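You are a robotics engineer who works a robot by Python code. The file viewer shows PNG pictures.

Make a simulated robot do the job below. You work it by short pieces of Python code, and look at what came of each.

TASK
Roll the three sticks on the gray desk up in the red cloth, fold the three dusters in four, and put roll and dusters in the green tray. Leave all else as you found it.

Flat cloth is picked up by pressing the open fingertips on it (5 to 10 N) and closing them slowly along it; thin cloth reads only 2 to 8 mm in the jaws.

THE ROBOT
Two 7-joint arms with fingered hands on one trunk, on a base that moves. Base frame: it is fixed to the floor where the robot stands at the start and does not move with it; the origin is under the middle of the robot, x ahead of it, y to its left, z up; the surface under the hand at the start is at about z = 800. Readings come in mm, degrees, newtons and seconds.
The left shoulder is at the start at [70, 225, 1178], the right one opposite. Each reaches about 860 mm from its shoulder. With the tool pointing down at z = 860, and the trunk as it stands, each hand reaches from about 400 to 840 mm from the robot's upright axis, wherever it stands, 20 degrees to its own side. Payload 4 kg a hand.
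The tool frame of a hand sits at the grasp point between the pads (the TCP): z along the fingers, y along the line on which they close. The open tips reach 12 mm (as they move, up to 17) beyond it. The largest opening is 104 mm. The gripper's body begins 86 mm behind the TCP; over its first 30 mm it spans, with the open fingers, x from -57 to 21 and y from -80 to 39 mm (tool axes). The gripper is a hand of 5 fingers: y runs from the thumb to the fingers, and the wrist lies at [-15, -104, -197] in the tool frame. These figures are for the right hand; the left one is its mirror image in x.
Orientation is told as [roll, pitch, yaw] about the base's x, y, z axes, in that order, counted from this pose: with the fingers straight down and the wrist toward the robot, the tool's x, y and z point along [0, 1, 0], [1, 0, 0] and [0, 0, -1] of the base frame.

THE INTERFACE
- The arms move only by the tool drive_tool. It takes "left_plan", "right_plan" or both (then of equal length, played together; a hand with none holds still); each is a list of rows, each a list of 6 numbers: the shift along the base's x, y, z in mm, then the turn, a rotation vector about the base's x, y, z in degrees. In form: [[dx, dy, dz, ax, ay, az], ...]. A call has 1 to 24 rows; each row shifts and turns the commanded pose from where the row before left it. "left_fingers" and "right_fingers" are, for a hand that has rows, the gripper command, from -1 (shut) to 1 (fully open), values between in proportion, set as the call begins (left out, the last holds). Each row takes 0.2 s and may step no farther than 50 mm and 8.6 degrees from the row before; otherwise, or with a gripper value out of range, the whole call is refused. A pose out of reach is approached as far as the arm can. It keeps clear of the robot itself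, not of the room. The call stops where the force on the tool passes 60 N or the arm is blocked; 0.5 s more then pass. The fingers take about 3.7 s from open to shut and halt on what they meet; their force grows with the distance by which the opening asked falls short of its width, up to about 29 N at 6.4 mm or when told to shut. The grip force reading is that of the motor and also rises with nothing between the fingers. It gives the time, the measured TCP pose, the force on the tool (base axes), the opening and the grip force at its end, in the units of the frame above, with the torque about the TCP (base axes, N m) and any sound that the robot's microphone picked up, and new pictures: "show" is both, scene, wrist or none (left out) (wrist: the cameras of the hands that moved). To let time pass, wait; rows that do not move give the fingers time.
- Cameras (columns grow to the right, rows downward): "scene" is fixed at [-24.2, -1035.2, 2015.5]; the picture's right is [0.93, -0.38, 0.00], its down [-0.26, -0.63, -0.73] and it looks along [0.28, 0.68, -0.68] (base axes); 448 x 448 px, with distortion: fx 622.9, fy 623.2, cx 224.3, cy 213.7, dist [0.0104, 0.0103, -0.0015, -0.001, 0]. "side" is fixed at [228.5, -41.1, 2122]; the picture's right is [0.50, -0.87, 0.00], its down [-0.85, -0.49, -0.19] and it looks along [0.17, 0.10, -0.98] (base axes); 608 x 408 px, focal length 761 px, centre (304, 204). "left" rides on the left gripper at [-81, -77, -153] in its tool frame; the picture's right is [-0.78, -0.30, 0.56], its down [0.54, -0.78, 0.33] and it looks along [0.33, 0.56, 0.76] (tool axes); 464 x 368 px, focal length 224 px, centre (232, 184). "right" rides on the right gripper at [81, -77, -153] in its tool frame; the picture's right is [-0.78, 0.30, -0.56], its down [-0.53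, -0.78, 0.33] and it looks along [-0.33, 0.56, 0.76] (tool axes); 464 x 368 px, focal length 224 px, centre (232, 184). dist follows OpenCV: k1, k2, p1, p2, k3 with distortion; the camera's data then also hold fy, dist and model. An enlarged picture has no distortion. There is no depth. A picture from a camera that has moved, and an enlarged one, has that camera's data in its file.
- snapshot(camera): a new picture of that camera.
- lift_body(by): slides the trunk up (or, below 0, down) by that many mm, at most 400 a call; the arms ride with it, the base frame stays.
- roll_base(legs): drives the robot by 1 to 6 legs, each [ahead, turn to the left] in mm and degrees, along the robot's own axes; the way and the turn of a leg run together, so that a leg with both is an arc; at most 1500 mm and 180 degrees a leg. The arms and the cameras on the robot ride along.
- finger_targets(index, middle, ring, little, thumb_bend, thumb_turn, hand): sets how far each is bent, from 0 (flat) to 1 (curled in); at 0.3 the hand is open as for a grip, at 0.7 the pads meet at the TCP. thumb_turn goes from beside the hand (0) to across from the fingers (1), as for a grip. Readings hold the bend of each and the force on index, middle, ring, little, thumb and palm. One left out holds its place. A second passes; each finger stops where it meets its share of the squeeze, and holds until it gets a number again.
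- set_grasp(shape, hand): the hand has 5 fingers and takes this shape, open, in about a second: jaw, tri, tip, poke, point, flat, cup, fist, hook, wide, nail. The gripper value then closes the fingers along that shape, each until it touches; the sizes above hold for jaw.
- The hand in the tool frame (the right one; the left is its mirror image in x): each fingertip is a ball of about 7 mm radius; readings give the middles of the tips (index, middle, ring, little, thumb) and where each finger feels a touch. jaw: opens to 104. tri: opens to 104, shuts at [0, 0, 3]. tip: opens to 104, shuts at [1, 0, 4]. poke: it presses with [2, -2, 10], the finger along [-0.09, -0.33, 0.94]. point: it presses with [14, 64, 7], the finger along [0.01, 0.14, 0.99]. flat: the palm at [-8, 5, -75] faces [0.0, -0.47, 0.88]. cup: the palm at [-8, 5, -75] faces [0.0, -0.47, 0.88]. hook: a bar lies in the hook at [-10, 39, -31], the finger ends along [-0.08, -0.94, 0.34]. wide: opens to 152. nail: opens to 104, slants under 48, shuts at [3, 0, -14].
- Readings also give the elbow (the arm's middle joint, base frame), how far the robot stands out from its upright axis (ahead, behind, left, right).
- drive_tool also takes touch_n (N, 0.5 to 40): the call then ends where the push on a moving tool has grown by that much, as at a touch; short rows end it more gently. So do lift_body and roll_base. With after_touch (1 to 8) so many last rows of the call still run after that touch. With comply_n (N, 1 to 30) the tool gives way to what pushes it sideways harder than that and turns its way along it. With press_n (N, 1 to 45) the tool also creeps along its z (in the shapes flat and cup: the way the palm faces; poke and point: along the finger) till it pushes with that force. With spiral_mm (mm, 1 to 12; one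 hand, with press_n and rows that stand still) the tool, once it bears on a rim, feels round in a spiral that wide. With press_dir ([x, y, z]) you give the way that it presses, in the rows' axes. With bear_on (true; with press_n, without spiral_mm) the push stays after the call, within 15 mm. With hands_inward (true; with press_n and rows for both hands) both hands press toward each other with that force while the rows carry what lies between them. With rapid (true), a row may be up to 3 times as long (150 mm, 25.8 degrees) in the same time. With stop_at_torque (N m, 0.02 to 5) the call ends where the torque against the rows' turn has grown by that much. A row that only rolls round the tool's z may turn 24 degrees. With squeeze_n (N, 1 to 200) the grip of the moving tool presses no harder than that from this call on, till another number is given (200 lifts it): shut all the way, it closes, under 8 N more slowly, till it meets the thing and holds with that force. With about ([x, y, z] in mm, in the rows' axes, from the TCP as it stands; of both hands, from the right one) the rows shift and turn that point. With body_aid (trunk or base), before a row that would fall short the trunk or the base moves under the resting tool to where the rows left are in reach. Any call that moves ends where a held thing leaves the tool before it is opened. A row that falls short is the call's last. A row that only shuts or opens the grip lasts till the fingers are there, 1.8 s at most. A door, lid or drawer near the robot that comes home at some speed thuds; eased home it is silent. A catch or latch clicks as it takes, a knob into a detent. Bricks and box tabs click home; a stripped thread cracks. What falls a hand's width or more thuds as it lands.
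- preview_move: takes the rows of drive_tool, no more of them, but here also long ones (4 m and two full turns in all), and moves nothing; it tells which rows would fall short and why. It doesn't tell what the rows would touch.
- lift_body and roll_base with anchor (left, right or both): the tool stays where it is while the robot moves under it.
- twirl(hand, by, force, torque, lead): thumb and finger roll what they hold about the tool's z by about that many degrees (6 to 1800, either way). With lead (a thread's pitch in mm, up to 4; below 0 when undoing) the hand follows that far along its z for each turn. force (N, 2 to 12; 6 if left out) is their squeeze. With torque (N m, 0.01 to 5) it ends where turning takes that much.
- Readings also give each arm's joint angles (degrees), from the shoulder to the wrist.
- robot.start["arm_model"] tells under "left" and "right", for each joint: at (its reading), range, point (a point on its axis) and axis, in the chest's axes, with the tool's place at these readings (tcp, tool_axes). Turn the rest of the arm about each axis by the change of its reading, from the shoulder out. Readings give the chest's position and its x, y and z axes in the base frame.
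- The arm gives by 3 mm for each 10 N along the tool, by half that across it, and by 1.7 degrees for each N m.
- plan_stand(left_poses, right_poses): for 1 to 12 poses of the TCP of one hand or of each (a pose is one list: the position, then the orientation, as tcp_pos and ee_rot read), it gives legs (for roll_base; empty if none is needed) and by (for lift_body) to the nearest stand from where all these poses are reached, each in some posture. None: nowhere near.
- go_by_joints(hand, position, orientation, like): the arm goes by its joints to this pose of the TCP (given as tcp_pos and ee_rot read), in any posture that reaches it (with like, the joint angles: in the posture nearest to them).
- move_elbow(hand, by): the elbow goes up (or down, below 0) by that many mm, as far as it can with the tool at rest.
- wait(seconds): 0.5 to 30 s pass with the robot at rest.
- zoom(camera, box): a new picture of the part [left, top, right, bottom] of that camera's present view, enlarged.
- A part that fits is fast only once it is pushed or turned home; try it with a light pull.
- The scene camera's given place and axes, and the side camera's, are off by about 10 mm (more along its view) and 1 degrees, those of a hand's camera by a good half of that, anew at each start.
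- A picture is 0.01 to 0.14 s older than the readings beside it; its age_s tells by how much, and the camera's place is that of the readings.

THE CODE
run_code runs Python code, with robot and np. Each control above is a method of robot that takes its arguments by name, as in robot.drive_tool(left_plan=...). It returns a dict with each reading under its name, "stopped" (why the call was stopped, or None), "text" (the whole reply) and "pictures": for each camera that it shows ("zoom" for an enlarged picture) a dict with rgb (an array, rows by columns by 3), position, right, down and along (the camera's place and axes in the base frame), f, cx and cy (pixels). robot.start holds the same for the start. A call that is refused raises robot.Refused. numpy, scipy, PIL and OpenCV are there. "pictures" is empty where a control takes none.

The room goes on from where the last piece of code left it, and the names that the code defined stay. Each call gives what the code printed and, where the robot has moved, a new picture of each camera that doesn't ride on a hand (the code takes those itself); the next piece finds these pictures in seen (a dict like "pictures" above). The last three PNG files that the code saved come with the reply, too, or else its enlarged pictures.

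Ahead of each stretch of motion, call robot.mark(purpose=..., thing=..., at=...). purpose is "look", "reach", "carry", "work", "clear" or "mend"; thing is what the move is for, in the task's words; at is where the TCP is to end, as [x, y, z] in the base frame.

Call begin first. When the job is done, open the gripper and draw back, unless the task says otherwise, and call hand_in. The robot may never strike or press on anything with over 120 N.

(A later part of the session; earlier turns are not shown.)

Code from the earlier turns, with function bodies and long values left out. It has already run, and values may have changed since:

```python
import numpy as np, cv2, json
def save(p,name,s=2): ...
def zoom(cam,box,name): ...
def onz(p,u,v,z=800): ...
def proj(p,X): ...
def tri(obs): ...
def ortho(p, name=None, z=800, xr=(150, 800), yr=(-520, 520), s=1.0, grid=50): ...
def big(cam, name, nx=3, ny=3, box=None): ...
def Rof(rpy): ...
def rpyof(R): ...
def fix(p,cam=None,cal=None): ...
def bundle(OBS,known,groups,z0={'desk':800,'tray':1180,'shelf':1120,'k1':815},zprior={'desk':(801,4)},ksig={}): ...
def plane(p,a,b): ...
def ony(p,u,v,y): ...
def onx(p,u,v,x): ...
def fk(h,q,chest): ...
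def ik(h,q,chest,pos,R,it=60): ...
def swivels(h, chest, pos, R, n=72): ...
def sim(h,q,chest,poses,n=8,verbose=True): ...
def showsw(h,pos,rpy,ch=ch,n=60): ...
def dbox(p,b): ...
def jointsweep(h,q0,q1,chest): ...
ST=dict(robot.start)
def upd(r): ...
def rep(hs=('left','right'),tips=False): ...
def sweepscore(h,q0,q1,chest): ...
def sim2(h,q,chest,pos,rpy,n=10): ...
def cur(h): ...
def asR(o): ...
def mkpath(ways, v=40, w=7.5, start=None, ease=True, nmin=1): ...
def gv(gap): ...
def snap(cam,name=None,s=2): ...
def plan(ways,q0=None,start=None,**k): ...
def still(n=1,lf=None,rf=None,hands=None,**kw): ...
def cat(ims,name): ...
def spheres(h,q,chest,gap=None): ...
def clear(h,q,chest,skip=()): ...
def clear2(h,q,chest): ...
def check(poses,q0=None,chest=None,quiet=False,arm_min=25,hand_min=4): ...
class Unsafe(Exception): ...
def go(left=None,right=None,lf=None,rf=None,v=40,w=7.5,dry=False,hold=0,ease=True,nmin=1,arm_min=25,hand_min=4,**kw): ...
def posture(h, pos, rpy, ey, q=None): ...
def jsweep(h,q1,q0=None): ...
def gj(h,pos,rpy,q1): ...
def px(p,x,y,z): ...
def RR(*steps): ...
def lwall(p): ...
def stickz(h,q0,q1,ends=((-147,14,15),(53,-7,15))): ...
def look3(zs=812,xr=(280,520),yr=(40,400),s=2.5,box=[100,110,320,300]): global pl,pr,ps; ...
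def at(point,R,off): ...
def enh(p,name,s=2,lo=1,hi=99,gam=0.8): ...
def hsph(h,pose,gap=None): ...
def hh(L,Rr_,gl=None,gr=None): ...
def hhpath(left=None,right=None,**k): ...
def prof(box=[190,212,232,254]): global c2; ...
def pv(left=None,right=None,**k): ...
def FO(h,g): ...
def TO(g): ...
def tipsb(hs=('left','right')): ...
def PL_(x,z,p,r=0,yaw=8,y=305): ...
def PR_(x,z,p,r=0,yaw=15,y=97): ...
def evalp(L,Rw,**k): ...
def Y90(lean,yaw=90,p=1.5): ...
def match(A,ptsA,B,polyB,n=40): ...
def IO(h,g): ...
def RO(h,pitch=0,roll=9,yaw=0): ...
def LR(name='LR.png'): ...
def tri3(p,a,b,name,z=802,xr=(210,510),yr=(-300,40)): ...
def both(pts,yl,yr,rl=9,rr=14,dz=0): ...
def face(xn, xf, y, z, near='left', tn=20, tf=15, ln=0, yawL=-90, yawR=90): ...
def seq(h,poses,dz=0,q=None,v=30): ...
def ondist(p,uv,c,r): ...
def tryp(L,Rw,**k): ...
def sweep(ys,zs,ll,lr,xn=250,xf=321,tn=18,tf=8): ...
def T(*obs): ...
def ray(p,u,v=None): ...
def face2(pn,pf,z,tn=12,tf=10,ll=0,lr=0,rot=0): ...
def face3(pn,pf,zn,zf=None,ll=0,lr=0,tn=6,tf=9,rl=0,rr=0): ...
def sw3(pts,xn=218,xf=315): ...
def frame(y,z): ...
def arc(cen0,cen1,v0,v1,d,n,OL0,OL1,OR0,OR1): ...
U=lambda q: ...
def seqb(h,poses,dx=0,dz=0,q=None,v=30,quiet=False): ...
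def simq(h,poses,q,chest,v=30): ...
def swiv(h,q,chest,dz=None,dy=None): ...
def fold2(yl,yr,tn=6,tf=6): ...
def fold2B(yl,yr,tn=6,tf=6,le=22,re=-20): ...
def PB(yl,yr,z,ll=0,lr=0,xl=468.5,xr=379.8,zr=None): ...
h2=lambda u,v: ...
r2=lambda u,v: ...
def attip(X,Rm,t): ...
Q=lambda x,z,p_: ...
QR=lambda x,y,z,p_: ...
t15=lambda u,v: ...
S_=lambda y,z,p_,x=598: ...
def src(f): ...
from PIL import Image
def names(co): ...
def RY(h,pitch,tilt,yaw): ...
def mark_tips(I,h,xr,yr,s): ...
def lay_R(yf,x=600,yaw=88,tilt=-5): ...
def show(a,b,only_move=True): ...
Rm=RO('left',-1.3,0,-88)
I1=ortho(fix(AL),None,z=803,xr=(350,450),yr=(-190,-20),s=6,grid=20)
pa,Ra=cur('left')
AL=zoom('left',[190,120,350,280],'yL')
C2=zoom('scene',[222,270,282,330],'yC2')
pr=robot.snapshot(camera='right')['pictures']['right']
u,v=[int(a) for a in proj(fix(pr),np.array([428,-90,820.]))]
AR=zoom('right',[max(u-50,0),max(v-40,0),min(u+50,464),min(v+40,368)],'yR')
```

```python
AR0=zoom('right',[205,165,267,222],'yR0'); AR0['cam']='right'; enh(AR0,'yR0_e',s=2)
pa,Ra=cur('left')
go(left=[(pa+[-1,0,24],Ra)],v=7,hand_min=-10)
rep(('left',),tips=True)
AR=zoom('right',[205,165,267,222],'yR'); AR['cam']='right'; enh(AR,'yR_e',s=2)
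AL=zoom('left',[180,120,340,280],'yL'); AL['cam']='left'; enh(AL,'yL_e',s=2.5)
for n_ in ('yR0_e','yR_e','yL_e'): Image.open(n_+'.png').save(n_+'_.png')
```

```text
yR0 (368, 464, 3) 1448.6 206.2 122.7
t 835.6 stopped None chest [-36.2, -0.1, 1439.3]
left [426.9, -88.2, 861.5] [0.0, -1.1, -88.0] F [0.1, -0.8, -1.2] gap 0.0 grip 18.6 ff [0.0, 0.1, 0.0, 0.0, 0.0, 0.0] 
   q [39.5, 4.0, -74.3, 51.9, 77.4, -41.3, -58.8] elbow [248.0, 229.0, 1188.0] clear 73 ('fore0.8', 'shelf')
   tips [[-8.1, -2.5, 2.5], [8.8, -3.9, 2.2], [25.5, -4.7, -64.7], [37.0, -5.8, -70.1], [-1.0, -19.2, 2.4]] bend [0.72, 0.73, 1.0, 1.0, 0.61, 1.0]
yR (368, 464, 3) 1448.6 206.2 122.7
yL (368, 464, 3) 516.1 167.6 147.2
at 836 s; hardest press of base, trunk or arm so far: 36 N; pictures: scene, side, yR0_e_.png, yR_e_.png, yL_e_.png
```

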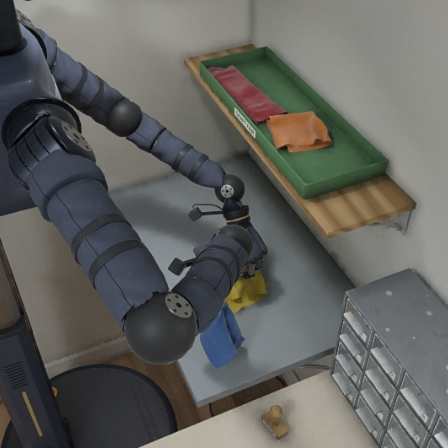

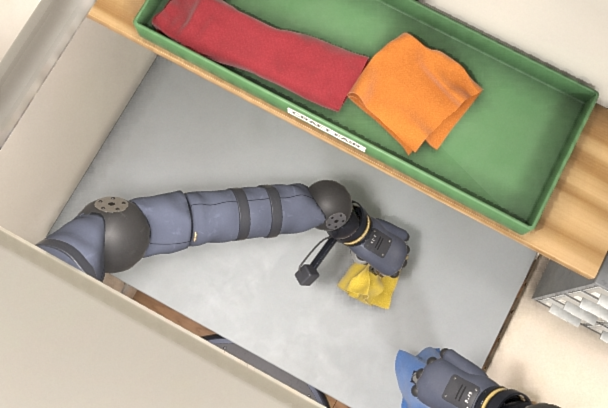

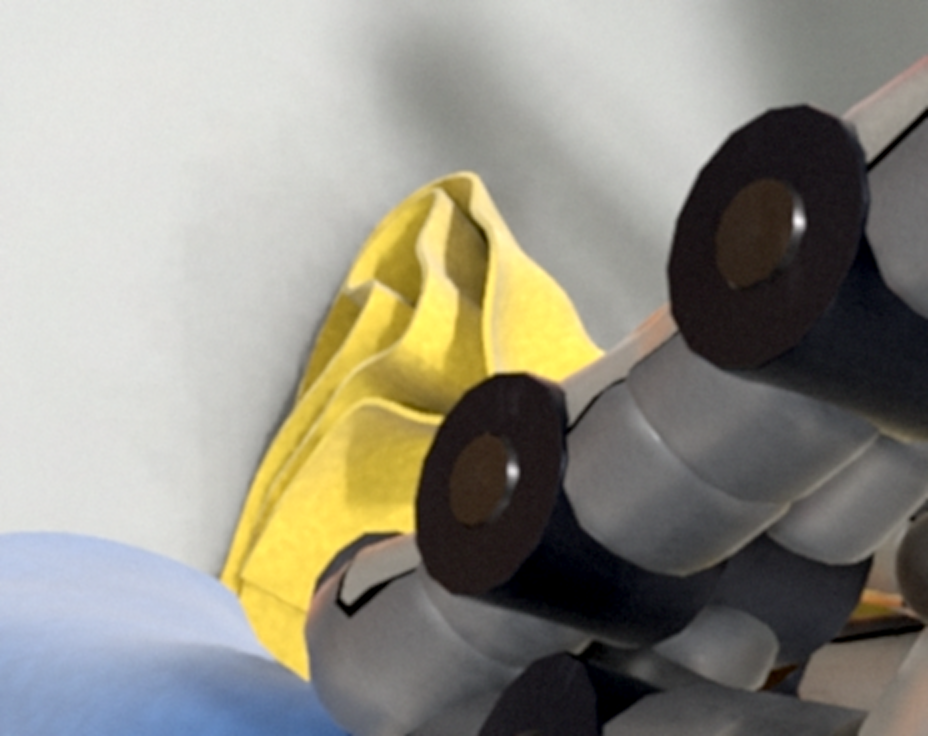

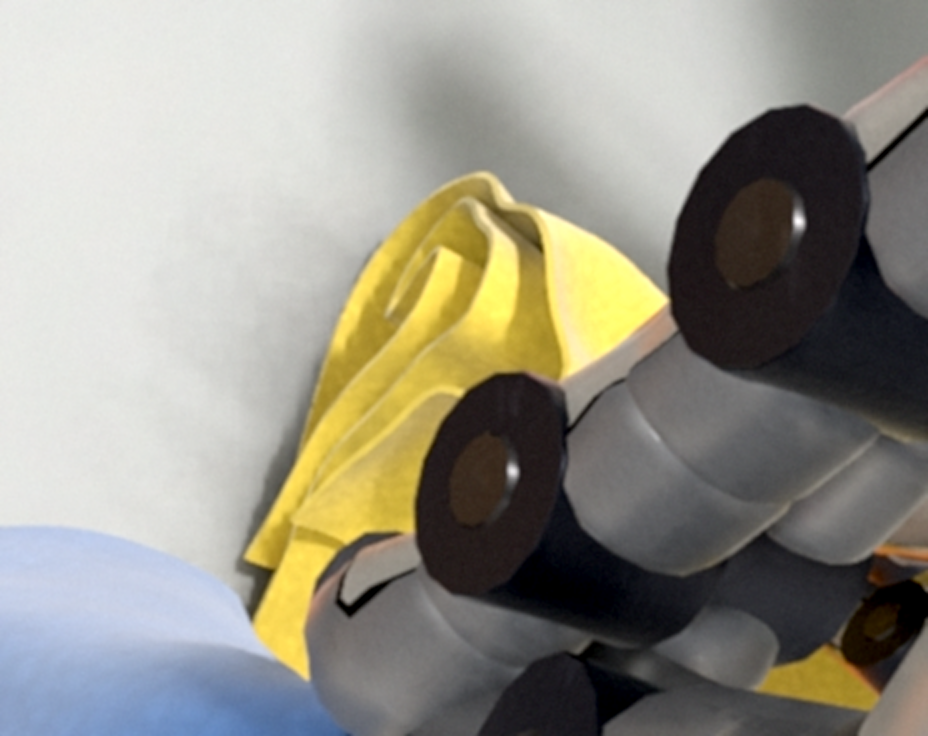

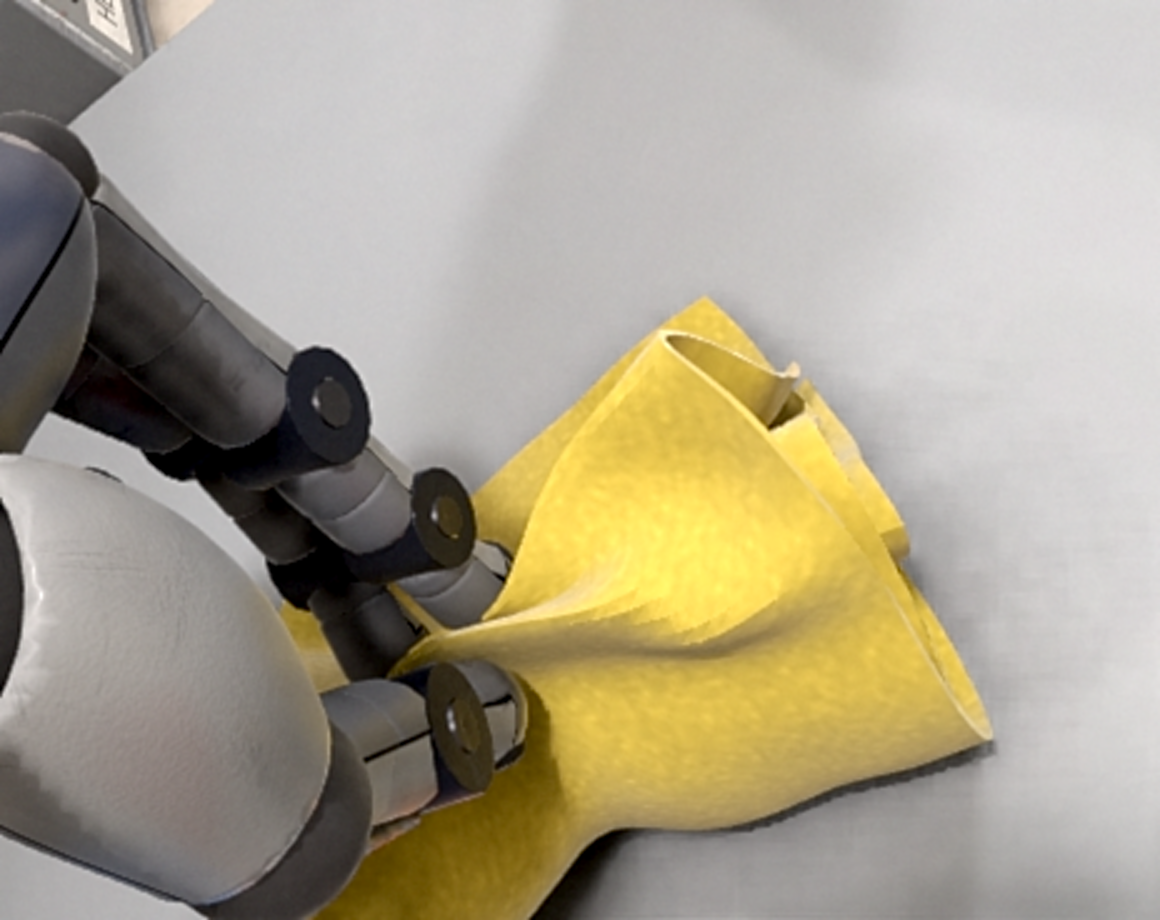

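```python
go(left=[([420,-84,905],RO('left',-1,0,-88)),([402,-70,975],RO('left',0,0,-86))],v=13,hand_min=-10)
rep(('left',),tips=True)
pr=robot.snapshot(camera='right')['pictures']['right']; Image.fromarray(pr['rgb']).resize((928,736)).save('right.png')
AL=zoom('left',[170,120,350,290],'yL'); AL['cam']='left'; enh(AL,'yL_e',s=2.2)
ps=robot.snapshot(camera='scene')['pictures']['scene']; ps['cam']='scene'
u,v=[int(a) for a in proj(fix(ps),cur('left')[0]+[0,0,-60])]; print(u,v)
C=zoom('scene',[u-38,v-38,u+38,v+38],'yC'); C['cam']='scene'; enh(C,'yC_e',s=2)
for n_ in ('right','yL_e','yC_e'): Image.open(n_+'.png').save(n_+'_.png')
```

```text
t 838.9 stopped None chest [-36.2, -0.3, 1439.2]
left [401.9, -69.8, 975.2] [-0.3, -0.2, -86.1] F [1.2, -0.2, -1.1] gap 0.0 grip 17.9 ff [0.0, 0.1, 0.0, 0.0, 0.0, 0.0] 
   q [44.9, 17.7, -76.2, 85.1, 65.1, -50.6, -28.8] elbow [263.0, 307.0, 1216.0] clear 30 ('hand14', 'shelf')
   tips [[-8.1, -2.5, 2.5], [8.8, -3.9, 2.2], [25.5, -4.7, -64.7], [37.0, -5.8, -70.1], [-1.0, -19.2, 2.4]] bend [0.72, 0.73, 1.0, 1.0, 0.62, 1.0]
yL (368, 464, 3) 485.7 171.4 138.5
230 258
yC (448, 448, 3) 3669.8 190.4 -37.1
at 842 s; hardest press of base, trunk or arm so far: 36 N; pictures: scene, side, right_.png, yL_e_.png, yC_e_.png
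```

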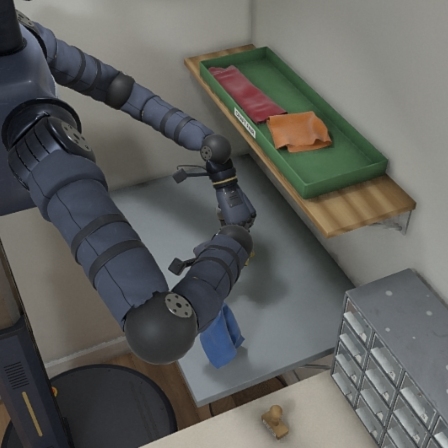

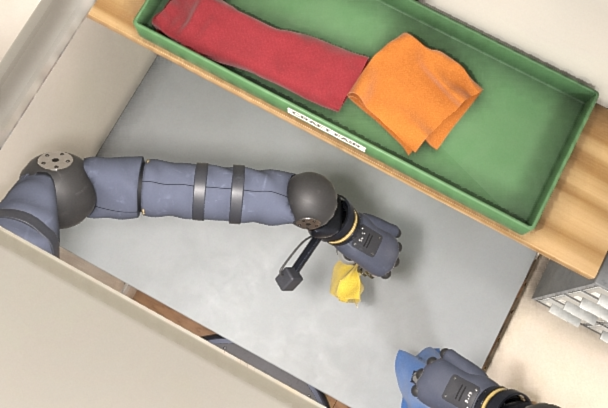

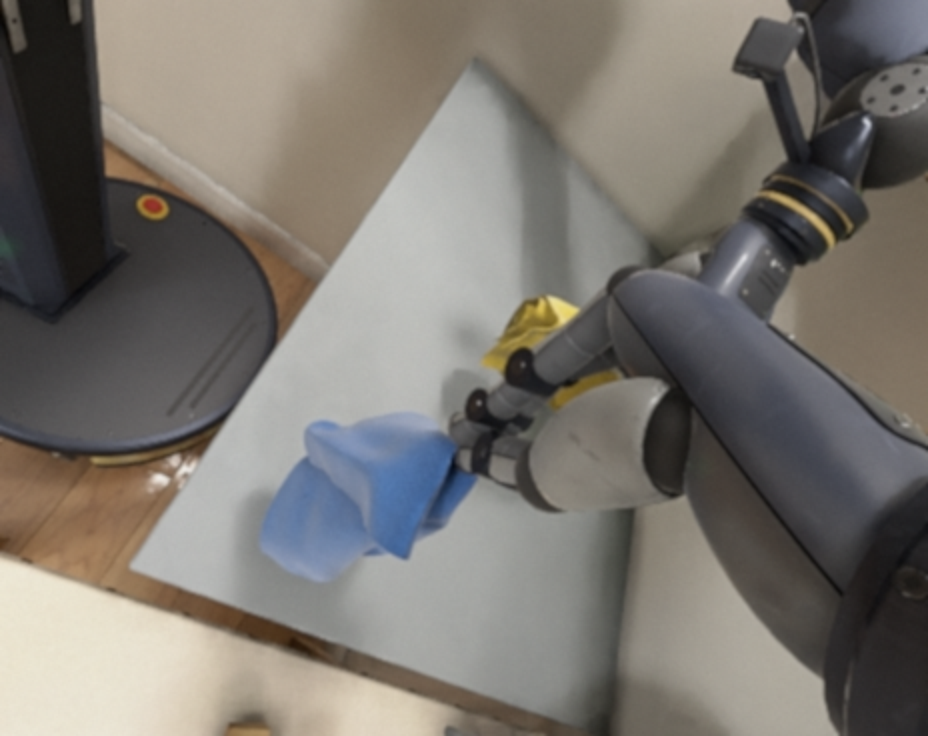

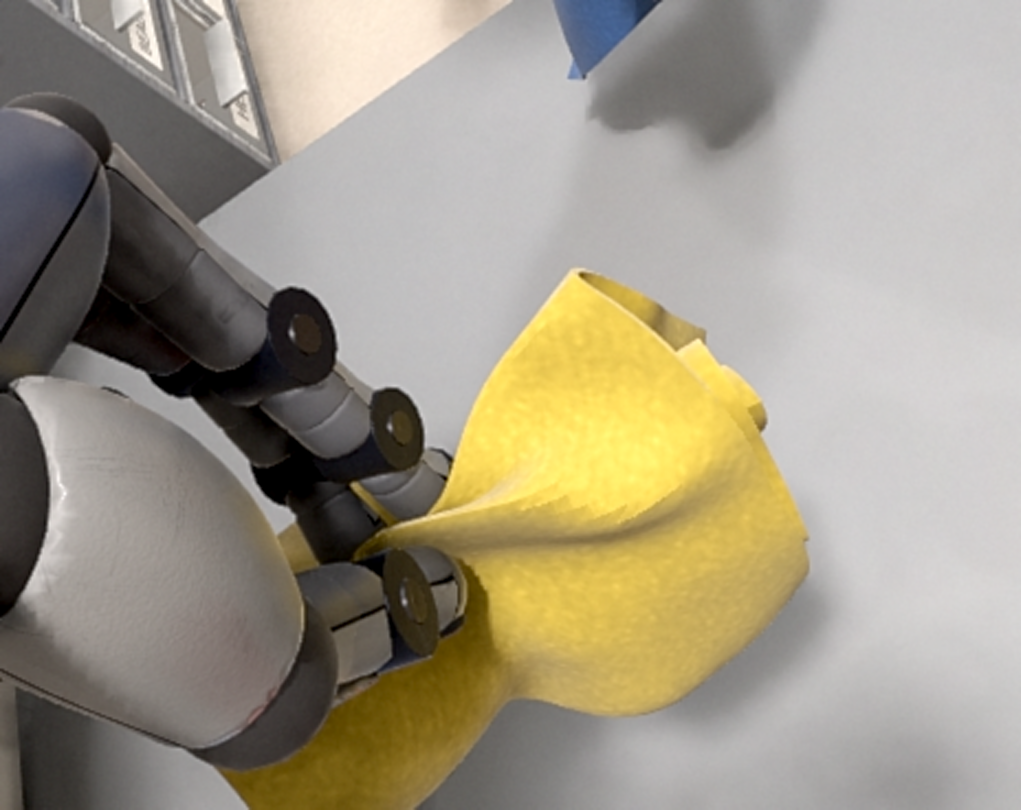

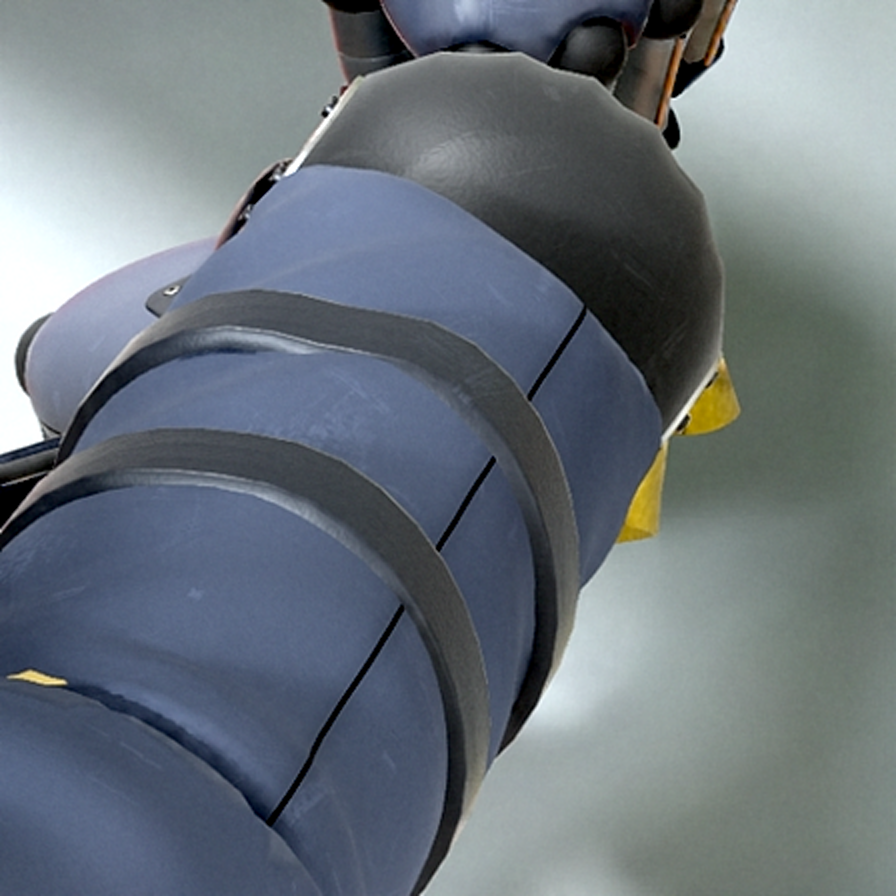

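```python
AR=zoom('right',[228,135,322,212],'yR'); AR['cam']='right'; enh(AR,'yR_e',s=2)
chest=np.array(ST['chest position']); qL=np.array(ST['left_joint angles'],float)
def LY(x,y,z,p_,tl=-5,yw=-88): return ([x,y,z],RO('left',p_,tl,yw))
for dz in (0,-40,-80):
    q0=swiv('left',qL,chest,dz=dz) if dz else qL
    print('dz',dz,fk('left',q0,chest)[2][3].round())
    seq('left',[LY(390,-30,1120,5),LY(395,10,1270,10),LY(440,50,1365,12),LY(560,110,1375,10),LY(620,150,1360,5),LY(620,170,1300,0),LY(620,215,1240,-3),LY(620,230,1212,-2)],q=q0)
```

```text
yR (368, 464, 3) 1072.4 26.5 234.2
dz 0 [ 263.  306. 1216.]
   left [ 390  -30 1120] q [ 57.  26. -72. 109.  65. -69. -14.] elb [ 293.  349. 1277.] err 0.0 mg 35 arm 29 ('fore0.0', 'lwall') hand 32 ('hand14', 'shelf')
   left [ 395   10 1270] q [ 73.  27. -63. 113.  82. -86.  -9.] elb [ 326.  357. 1361.] err 0.0 mg 29 arm 22 ('fore0.0', 'lwall') hand 43 ('hand3', 'shelf')
   left [ 440   50 1365] q [ 84.  27. -57. 100.  93. -96. -17.] elb [ 336.  358. 1420.] err 0.0 mg 19 arm 20 ('fore0.0', 'lwall') hand 76 ('hand2', 'tray_f')
   left [ 560  110 1375] q [ 88.  24. -56.  71.  92. -97. -43.] elb [ 341.  346. 1437.] err 0.0 mg 18 arm 20 ('fore0.0', 'lwall') hand 91 ('hand8', 'bwall')
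   left [ 620  150 1360] q [ 88.  22. -55.  51.  92. -96. -59.] elb [ 346.  332. 1442.] err 0.0 mg 18 arm 34 ('fore0.0', 'lwall') hand 31 ('hand8', 'bwall')
   left [ 620  170 1300] q [ 80.  27. -53.  55.  95. -90. -63.] elb [ 333.  360. 1398.] err 0.0 mg 20 arm 19 ('fore0.0', 'lwall') hand 31 ('hand8', 'bwall')
   left [ 620  215 1240] q [ 73.  31. -51.  54.  97. -87. -72.] elb [ 315.  383. 1367.] err 0.0 mg 25 arm -4 ('fore0.0', 'lwall') hand 31 ('hand8', 'bwall')
   left [ 620  230 1212] q [ 71.  32. -51.  52.  96. -86. -76.] elb [ 310.  386. 1357.] err 0.0 mg 28 arm -7 ('fore0.0', 'lwall') hand 9 ('hand0', 'floor')
dz -40 [ 224.  285. 1176.]
   left [ 390  -30 1120] q [ 44.  20. -57. 109.  57. -81. -21.] elb [ 261.  320. 1219.] err 0.0 mg 34 arm 58 ('fore0.0', 'lwall') hand 32 ('hand14', 'shelf')
   left [ 395   10 1270] q [  61.   19.  -48.  113.   73. -101.  -12.] elb [ 318.  316. 1297.] err 0.0 mg 14 arm 57 ('fore0.0', 'lwall') hand 43 ('hand3', 'shelf')
   left [ 440   50 1365] q [  74.   18.  -41.  100.   82. -109.  -18.] elb [ 343.  316. 1366.] err 0.0 mg 6 arm 62 ('fore0.0', 'lwall') hand 76 ('hand2', 'tray_f')
   left [ 560  110 1375] q [  81.   19.  -41.   71.   80. -106.  -43.] elb [ 349.  318. 1403.] err 0.0 mg 6 arm 56 ('fore0.0', 'lwall') hand 91 ('hand8', 'bwall')
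   left [ 620  150 1360] q [  84.   18.  -40.   51.   79. -102.  -60.] elb [ 352.  312. 1419.] err 0.0 mg 9 arm 61 ('fore0.0', 'lwall') hand 31 ('hand8', 'bwall')
   left [ 620  170 1300] q [ 75.  22. -37.  55.  81. -97. -64.] elb [ 337.  338. 1373.] err 0.0 mg 14 arm 41 ('fore0.0', 'lwall') hand 31 ('hand8', 'bwall')
   left [ 620  215 1240] q [ 68.  27. -35.  54.  83. -94. -72.] elb [ 318.  362. 1342.] err 0.0 mg 18 arm 17 ('fore0.0', 'lwall') hand 31 ('hand8', 'bwall')
   left [ 620  230 1212] q [ 66.  27. -35.  52.  83. -93. -76.] elb [ 313.  366. 1333.] err 0.0 mg 21 arm 13 ('fore0.0', 'lwall') hand 9 ('hand0', 'floor')
dz -80 [ 165.  223. 1136.]
   left [ 390  -30 1120] q [ 28.   5. -36. 109.  42. -98. -36.] elb [ 202.  241. 1155.] err 0.0 mg 17 arm 87 ('fore0.8', 'shelf') hand 32 ('hand14', 'shelf')
   left [ 395   10 1270] q [  51.    8.  -35.  113.   62. -114.  -18.] elb [ 301.  260. 1247.] err 0.0 mg 1 arm 116 ('fore0.8', 'tray_f') hand 43 ('hand3', 'shelf')
   left [ 440   50 1365] q [  70.   14.  -35.  100.   77. -115.  -19.] elb [ 343.  293. 1346.] err 0.0 mg 0 arm 86 ('fore0.0', 'lwall') hand 76 ('hand2', 'tray_f')
   left [ 560  110 1375] q [  78.   16.  -35.   71.   74. -110.  -44.] elb [ 351.  304. 1390.] err 0.0 mg 1 arm 74 ('fore0.0', 'lwall') hand 91 ('hand8', 'bwall')
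   left [ 620  150 1360] q [  82.   16.  -34.   51.   74. -105.  -60.] elb [ 354.  303. 1411.] err 0.0 mg 6 arm 73 ('fore0.0', 'lwall') hand 31 ('hand8', 'bwall')
   left [ 620  170 1300] q [  73.   20.  -31.   55.   76. -100.  -64.] elb [ 339.  327. 1364.] err 0.0 mg 11 arm 52 ('fore0.0', 'lwall') hand 31 ('hand8', 'bwall')
   left [ 620  215 1240] q [ 66.  24. -29.  54.  78. -97. -73.] elb [ 320.  351. 1333.] err 0.0 mg 15 arm 28 ('fore0.0', 'lwall') hand 31 ('hand8', 'bwall')
   left [ 620  230 1212] q [ 64.  25. -29.  52.  77. -96. -76.] elb [ 314.  356. 1324.] err 0.0 mg 19 arm 23 ('fore0.0', 'lwall') hand 9 ('hand0', 'floor')
at 842 s; hardest press of base, trunk or arm so far: 36 N; pictures: yR.png, yR_e.png
```

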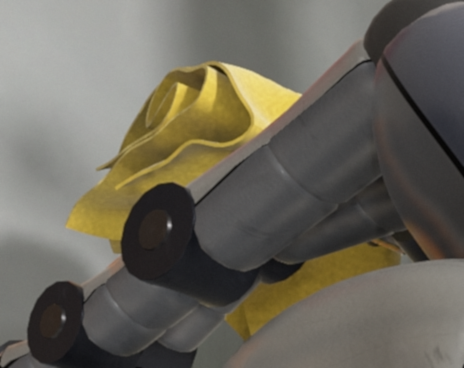

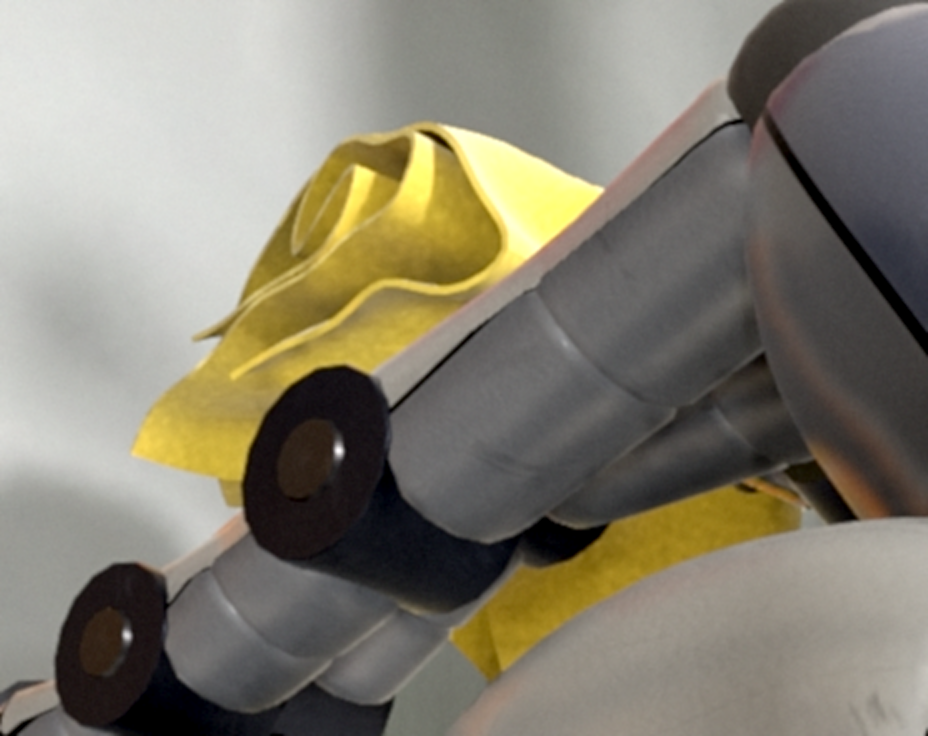

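```python
for dz in (-45,-65):
  q0=swiv('left',qL,chest,dz=dz)
  for yf,pf in ((190,5),(190,15),(225,15)):
    W=[LY(385,-35,1120,5),LY(392,-5,1265,14),LY(440,30,1335,18),LY(560,yf-110,1340,16),LY(620,yf-85,1320,10),LY(620,yf-65,1275,6),LY(620,yf-25,1240,pf*0.6),LY(620,yf,1216,pf)]
    out=[]; q_=q0
    for w in W:
        q_,m=simq('left',[w],q_,chest); out.append((m['ey'],m['mg'][0],m['hand'][0]))
    print(dz,yf,pf,out)
```

```text
-45 190 5 [(311, 32, 33), (310, 9, 47), (286, 2, 73), (293, 3, 90), (289, 10, 31), (306, 16, 31), (333, 20, 31), (342, 21, 12)]
-45 190 15 [(311, 32, 33), (310, 9, 47), (286, 2, 73), (293, 3, 90), (289, 10, 31), (306, 16, 31), (326, 19, 31), (331, 19, 11)]
-45 225 15 [(311, 32, 33), (310, 9, 47), (286, 2, 73), (312, 3, 90), (312, 8, 31), (325, 15, 31), (342, 18, 31), (347, 18, 11)]
-65 190 5 [(280, 24, 33), (278, 0, 47), (277, 0, 73), (287, 1, 90), (284, 8, 31), (302, 15, 31), (328, 18, 31), (338, 20, 12)]
-65 190 15 [(280, 24, 33), (278, 0, 47), (277, 0, 73), (287, 1, 90), (284, 8, 31), (302, 15, 31), (322, 18, 31), (328, 18, 11)]
-65 225 15 [(280, 24, 33), (278, 0, 47), (277, 0, 73), (307, 1, 90), (307, 7, 31), (320, 14, 31), (338, 17, 31), (344, 17, 11)]
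at 842 s; hardest press of base, trunk or arm so far: 36 N; pictures: none, as the robot has not moved
```

```python
W=[LY(388,-40,1110,4,-8),LY(395,-10,1255,8,-16),LY(440,25,1345,10,-18),LY(560,95,1350,10,-13),LY(618,120,1335,8,-7)]
q_=swiv('left',qL,chest,dz=-45); out=[]
for w in W:
    q_,m=simq('left',[w],q_,chest); out.append((m['ey'],m['mg'],m['hand'][0]))
print(out)
robot.mark(purpose='carry',thing='yellow duster',at=[620,205,1216])
upd(robot.move_elbow(hand='left',by=-45)); rep(('left',))
print(evalp(W[:3],None,v=28))
go(left=W[:3],v=28,w=5)
rep(('left',))
ps=robot.snapshot(camera='scene')['pictures']['scene']; ps['cam']='scene'
u,v=[int(a) for a in proj(fix(ps),cur('left')[0]+[0,0,-40])]; print(u,v)
C=zoom('scene',[u-40,v-40,u+40,v+40],'yC'); C['cam']='scene'; enh(C,'yC_e',s=2)
AL=zoom('left',[170,120,350,290],'yL'); AL['cam']='left'; enh(AL,'yL_e',s=2.2)
Image.open('yC_e.png').save('yC_e_.png')
```

```text
[(312, (34, 4), 34), (313, (17, 6), 47), (309, (10, 6), 71), (323, (11, 6), 95), (319, (13, 6), 34)]
t 842.4 stopped None chest [-36.6, -0.5, 1439.7]
left [400.9, -70.2, 974.9] [-0.4, -0.3, -86.2] F [0.7, 0.1, -0.6] gap 0.0 grip 17.9 ff [0.0, 0.1, 0.0, 0.0, 0.0, 0.0] 
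   q [34.1, 13.5, -60.3, 84.9, 56.9, -60.9, -36.0] elbow [224.0, 285.0, 1176.0] clear 30 ('hand14', 'shelf')
{'left': (59, 34, 319, 12, np.float64(0.0))}
t 846.5 stopped None chest [-36.1, -0.3, 1440.2]
left [440.7, 24.8, 1345.0] [18.3, 10.0, -87.5] F [-0.2, -0.8, -1.2] gap 0.0 grip 18.0 ff [0.0, 0.0, 0.0, 0.0, 0.1, 0.1] 
   q [71.8, 20.4, -46.5, 110.9, 72.8, -100.1, -18.4] elbow [337.0, 326.0, 1355.0] clear 53 ('fore0.0', 'lwall')
228 98
yC (448, 448, 3) 3488.3 203.2 870.7
yL (368, 464, 3) 485.7 171.4 138.5
at 847 s; hardest press of base, trunk or arm so far: 36 N; pictures: scene, side, yL.png, yL_e.png, yC_e_.png
```

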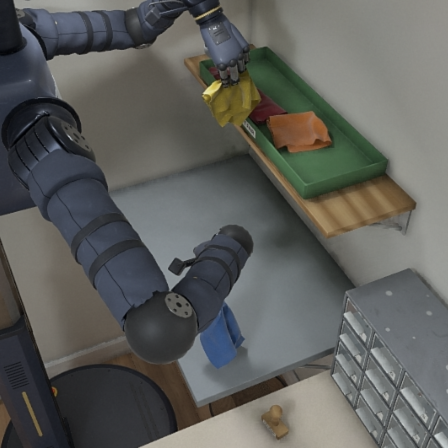

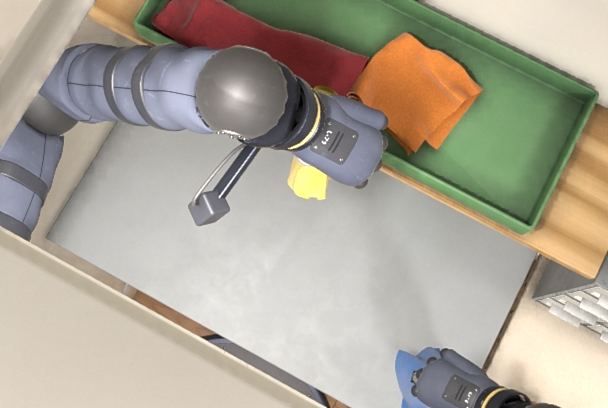

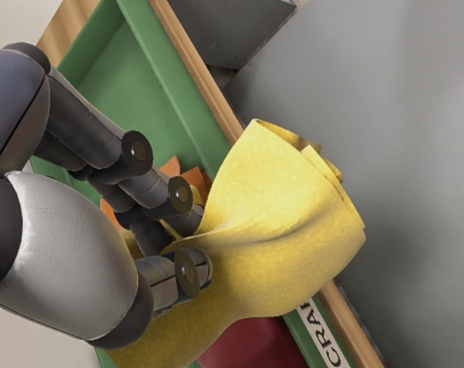

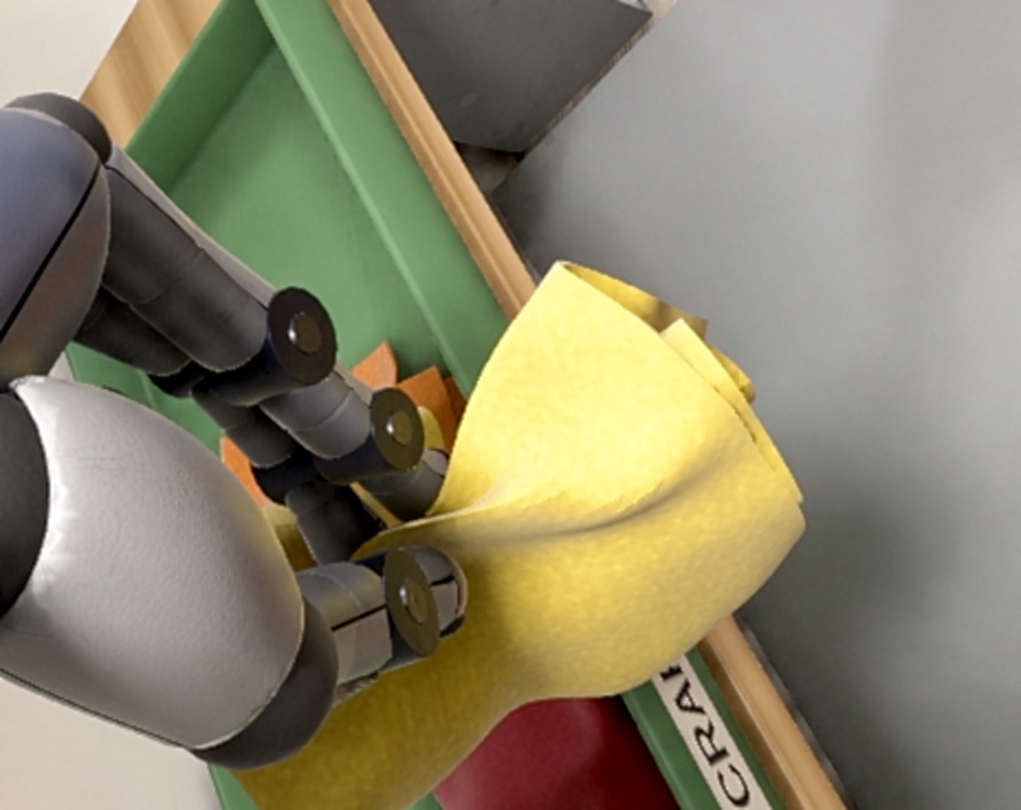

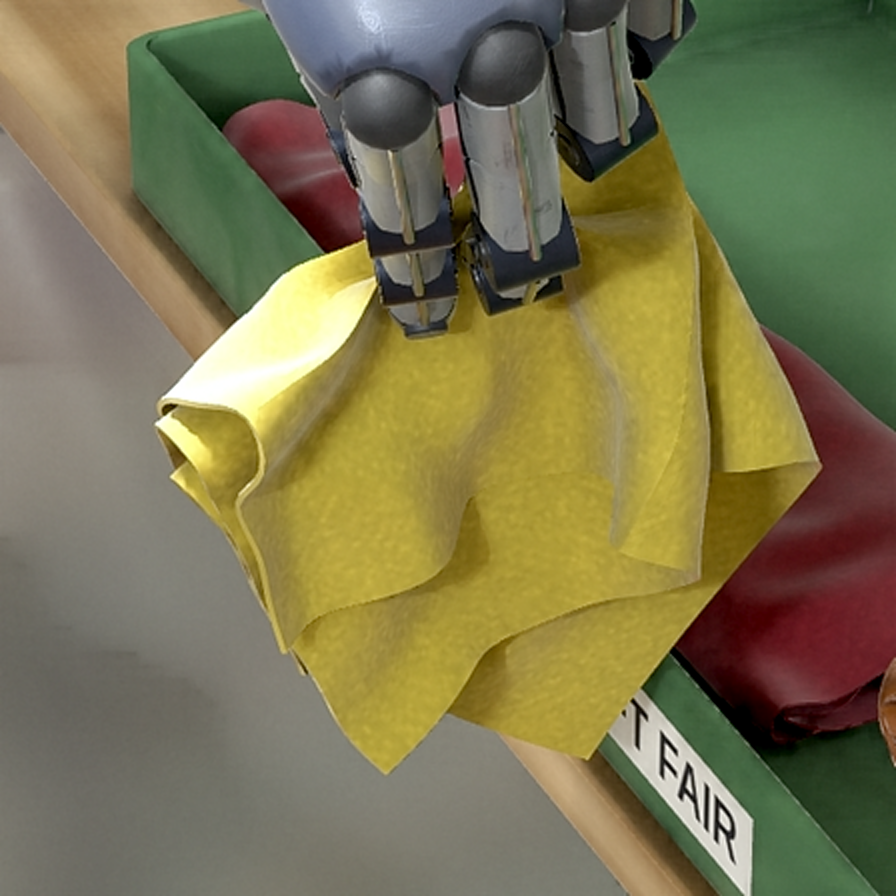

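```python
for nm,uv in (('A',(592,757)),('D',(387,772)),('C',(287,650)),('lowfar',(820,465)),('topfar',(698,580))):
    o_,d_=ray(fix(C),(uv[0]/2,uv[1]/2))
    print(nm,[(o_+d_*(yy-o_[1])/d_[1]).round(0).tolist() for yy in (-10,15,40,65)])
pr=robot.snapshot(camera='right')['pictures']['right']; pr['cam']='right'
print(proj(fix(pr),np.array([440,30,1230.])))
SS=big('side','yS',2,2,box=[260,120,370,220])
```

```text
A [[472.0, -10.0, 1278.0], [484.0, 15.0, 1260.0], [496.0, 40.0, 1242.0], [508.0, 65.0, 1224.0]]
D [[429.0, -10.0, 1287.0], [440.0, 15.0, 1269.0], [451.0, 40.0, 1251.0], [462.0, 65.0, 1233.0]]
C [[410.0, -10.0, 1319.0], [420.0, 15.0, 1302.0], [430.0, 40.0, 1285.0], [440.0, 65.0, 1268.0]]
lowfar [[520.0, -10.0, 1330.0], [533.0, 15.0, 1313.0], [546.0, 40.0, 1296.0], [559.0, 65.0, 1280.0]]
topfar [[495.0, -10.0, 1311.0], [507.0, 15.0, 1294.0], [519.0, 40.0, 1277.0], [532.0, 65.0, 1260.0]]
[528.7  47. ]
at 847 s; hardest press of base, trunk or arm so far: 36 N; pictures: yS.png
```

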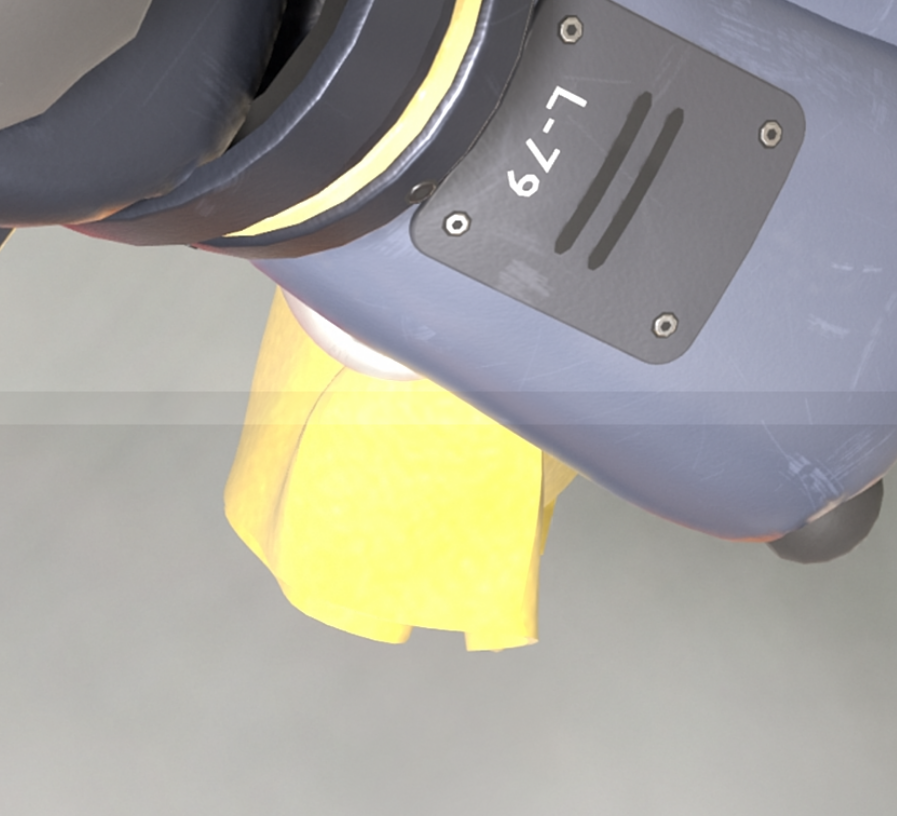

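```python
chest=np.array(ST['chest position']); qL=np.array(ST['left_joint angles'],float)
W1=[LY(500,65,1350,8,-13),LY(530,88,1328,5,-9),LY(560,110,1303,3,-6),LY(583,133,1283,2,-4)]
W2=[LY(603,165,1256,4,-3),LY(613,190,1232,8,-3),LY(615,203,1216,10,-3)]
for dz in (0,-25,-45,-60):
    q_=swiv('left',qL,chest,dz=dz) if dz else qL; out=[]
    for w in W1+W2:
        q_,m=simq('left',[w],q_,chest); out.append((m['ey'],m['mg'][0],m['hand'][0]))
    print(dz,out)
q_,m=simq('left',W1,qL,chest); print(fk('left',q_,chest)[2][3].round())
for dz in (-30,-50,-70):
    q2=swiv('left',q_,chest,dz=dz); out=[]; print(fk('left',q2,chest)[2][3].round(),q2.round())
    for w in W2:
        q2,m=simq('left',[w],q2,chest); out.append((m['ey'],m['mg'][0],m['hand'][0]))
    print('late',dz,out)
```

```text
0 [(340, 15, 107), (347, 17, 89), (348, 19, 79), (348, 20, 67), (347, 20, 45), (346, 20, 28), (348, 21, 11)]
-25 [(318, 9, 107), (327, 11, 89), (330, 14, 79), (331, 15, 67), (333, 16, 45), (335, 16, 28), (337, 18, 11)]
-45 [(296, 4, 107), (306, 7, 89), (311, 9, 79), (315, 11, 67), (320, 12, 45), (323, 13, 28), (326, 15, 11)]
-60 [(283, 1, 107), (294, 4, 89), (301, 7, 79), (305, 9, 67), (312, 10, 45), (316, 12, 28), (320, 13, 11)]
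[ 327.  347. 1348.]
[ 330.  307. 1318.] [  64.   16.  -24.   69.   68. -105.  -56.]
late -30 [(313, 10, 45), (318, 12, 28), (321, 14, 11)]
[ 332.  253. 1300.] [  61.    5.   -7.   69.   49. -115.  -62.]
late -50 [(268, 1, 45), (277, 4, 28), (283, 6, 11)]
[ 332.  253. 1300.] [  61.    5.   -7.   69.   49. -115.  -62.]
late -70 [(268, 1, 45), (277, 4, 28), (283, 6, 11)]
at 847 s; hardest press of base, trunk or arm so far: 36 N; pictures: none, as the robot has not moved
```

```python
upd(robot.move_elbow(hand='left',by=-35))
print(evalp(W1,None,v=16))
go(left=W1,v=16,w=5)
rep(('left',))
def scz(X,r_,name,s=2):
    ps=robot.snapshot(camera='scene')['pictures']['scene']; ps['cam']='scene'
    u,v=[int(a) for a in proj(fix(ps),np.array(X,float))]
    Cc=zoom('scene',[max(u-r_,0),max(v-r_,0),min(u+r_,448),min(v+r_,448)],name); Cc['cam']='scene'; enh(Cc,name+'_e',s=s); return Cc
AL=zoom('left',[170,120,350,290],'yL'); AL['cam']='left'; enh(AL,'yL_e',s=2.2)
C=scz(cur('left')[0]+[0,0,-45],38,'yC')
Image.open('yL_e.png').save('yL_e_.png')
```

```text
{'left': (53, 67, 326, 7, np.float64(0.0))}
t 852.1 stopped None chest [-36.0, -0.2, 1439.1]
left [582.8, 133.6, 1283.3] [4.1, 2.0, -88.4] F [0.2, -0.6, 0.4] gap 0.0 grip 17.9 ff [0.1, 0.0, 0.0, 0.1, 0.1, 0.0] 
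   q [70.1, 24.3, -41.1, 69.5, 83.1, -95.1, -53.3] elbow [327.0, 349.0, 1349.0] clear 30 ('fore0.0', 'lwall')
yL (368, 464, 3) 485.7 171.4 138.5
yC (448, 448, 3) 3673.9 -16.0 969.7
at 852 s; hardest press of base, trunk or arm so far: 36 N; pictures: scene, side, yC.png, yC_e.png, yL_e_.png
```

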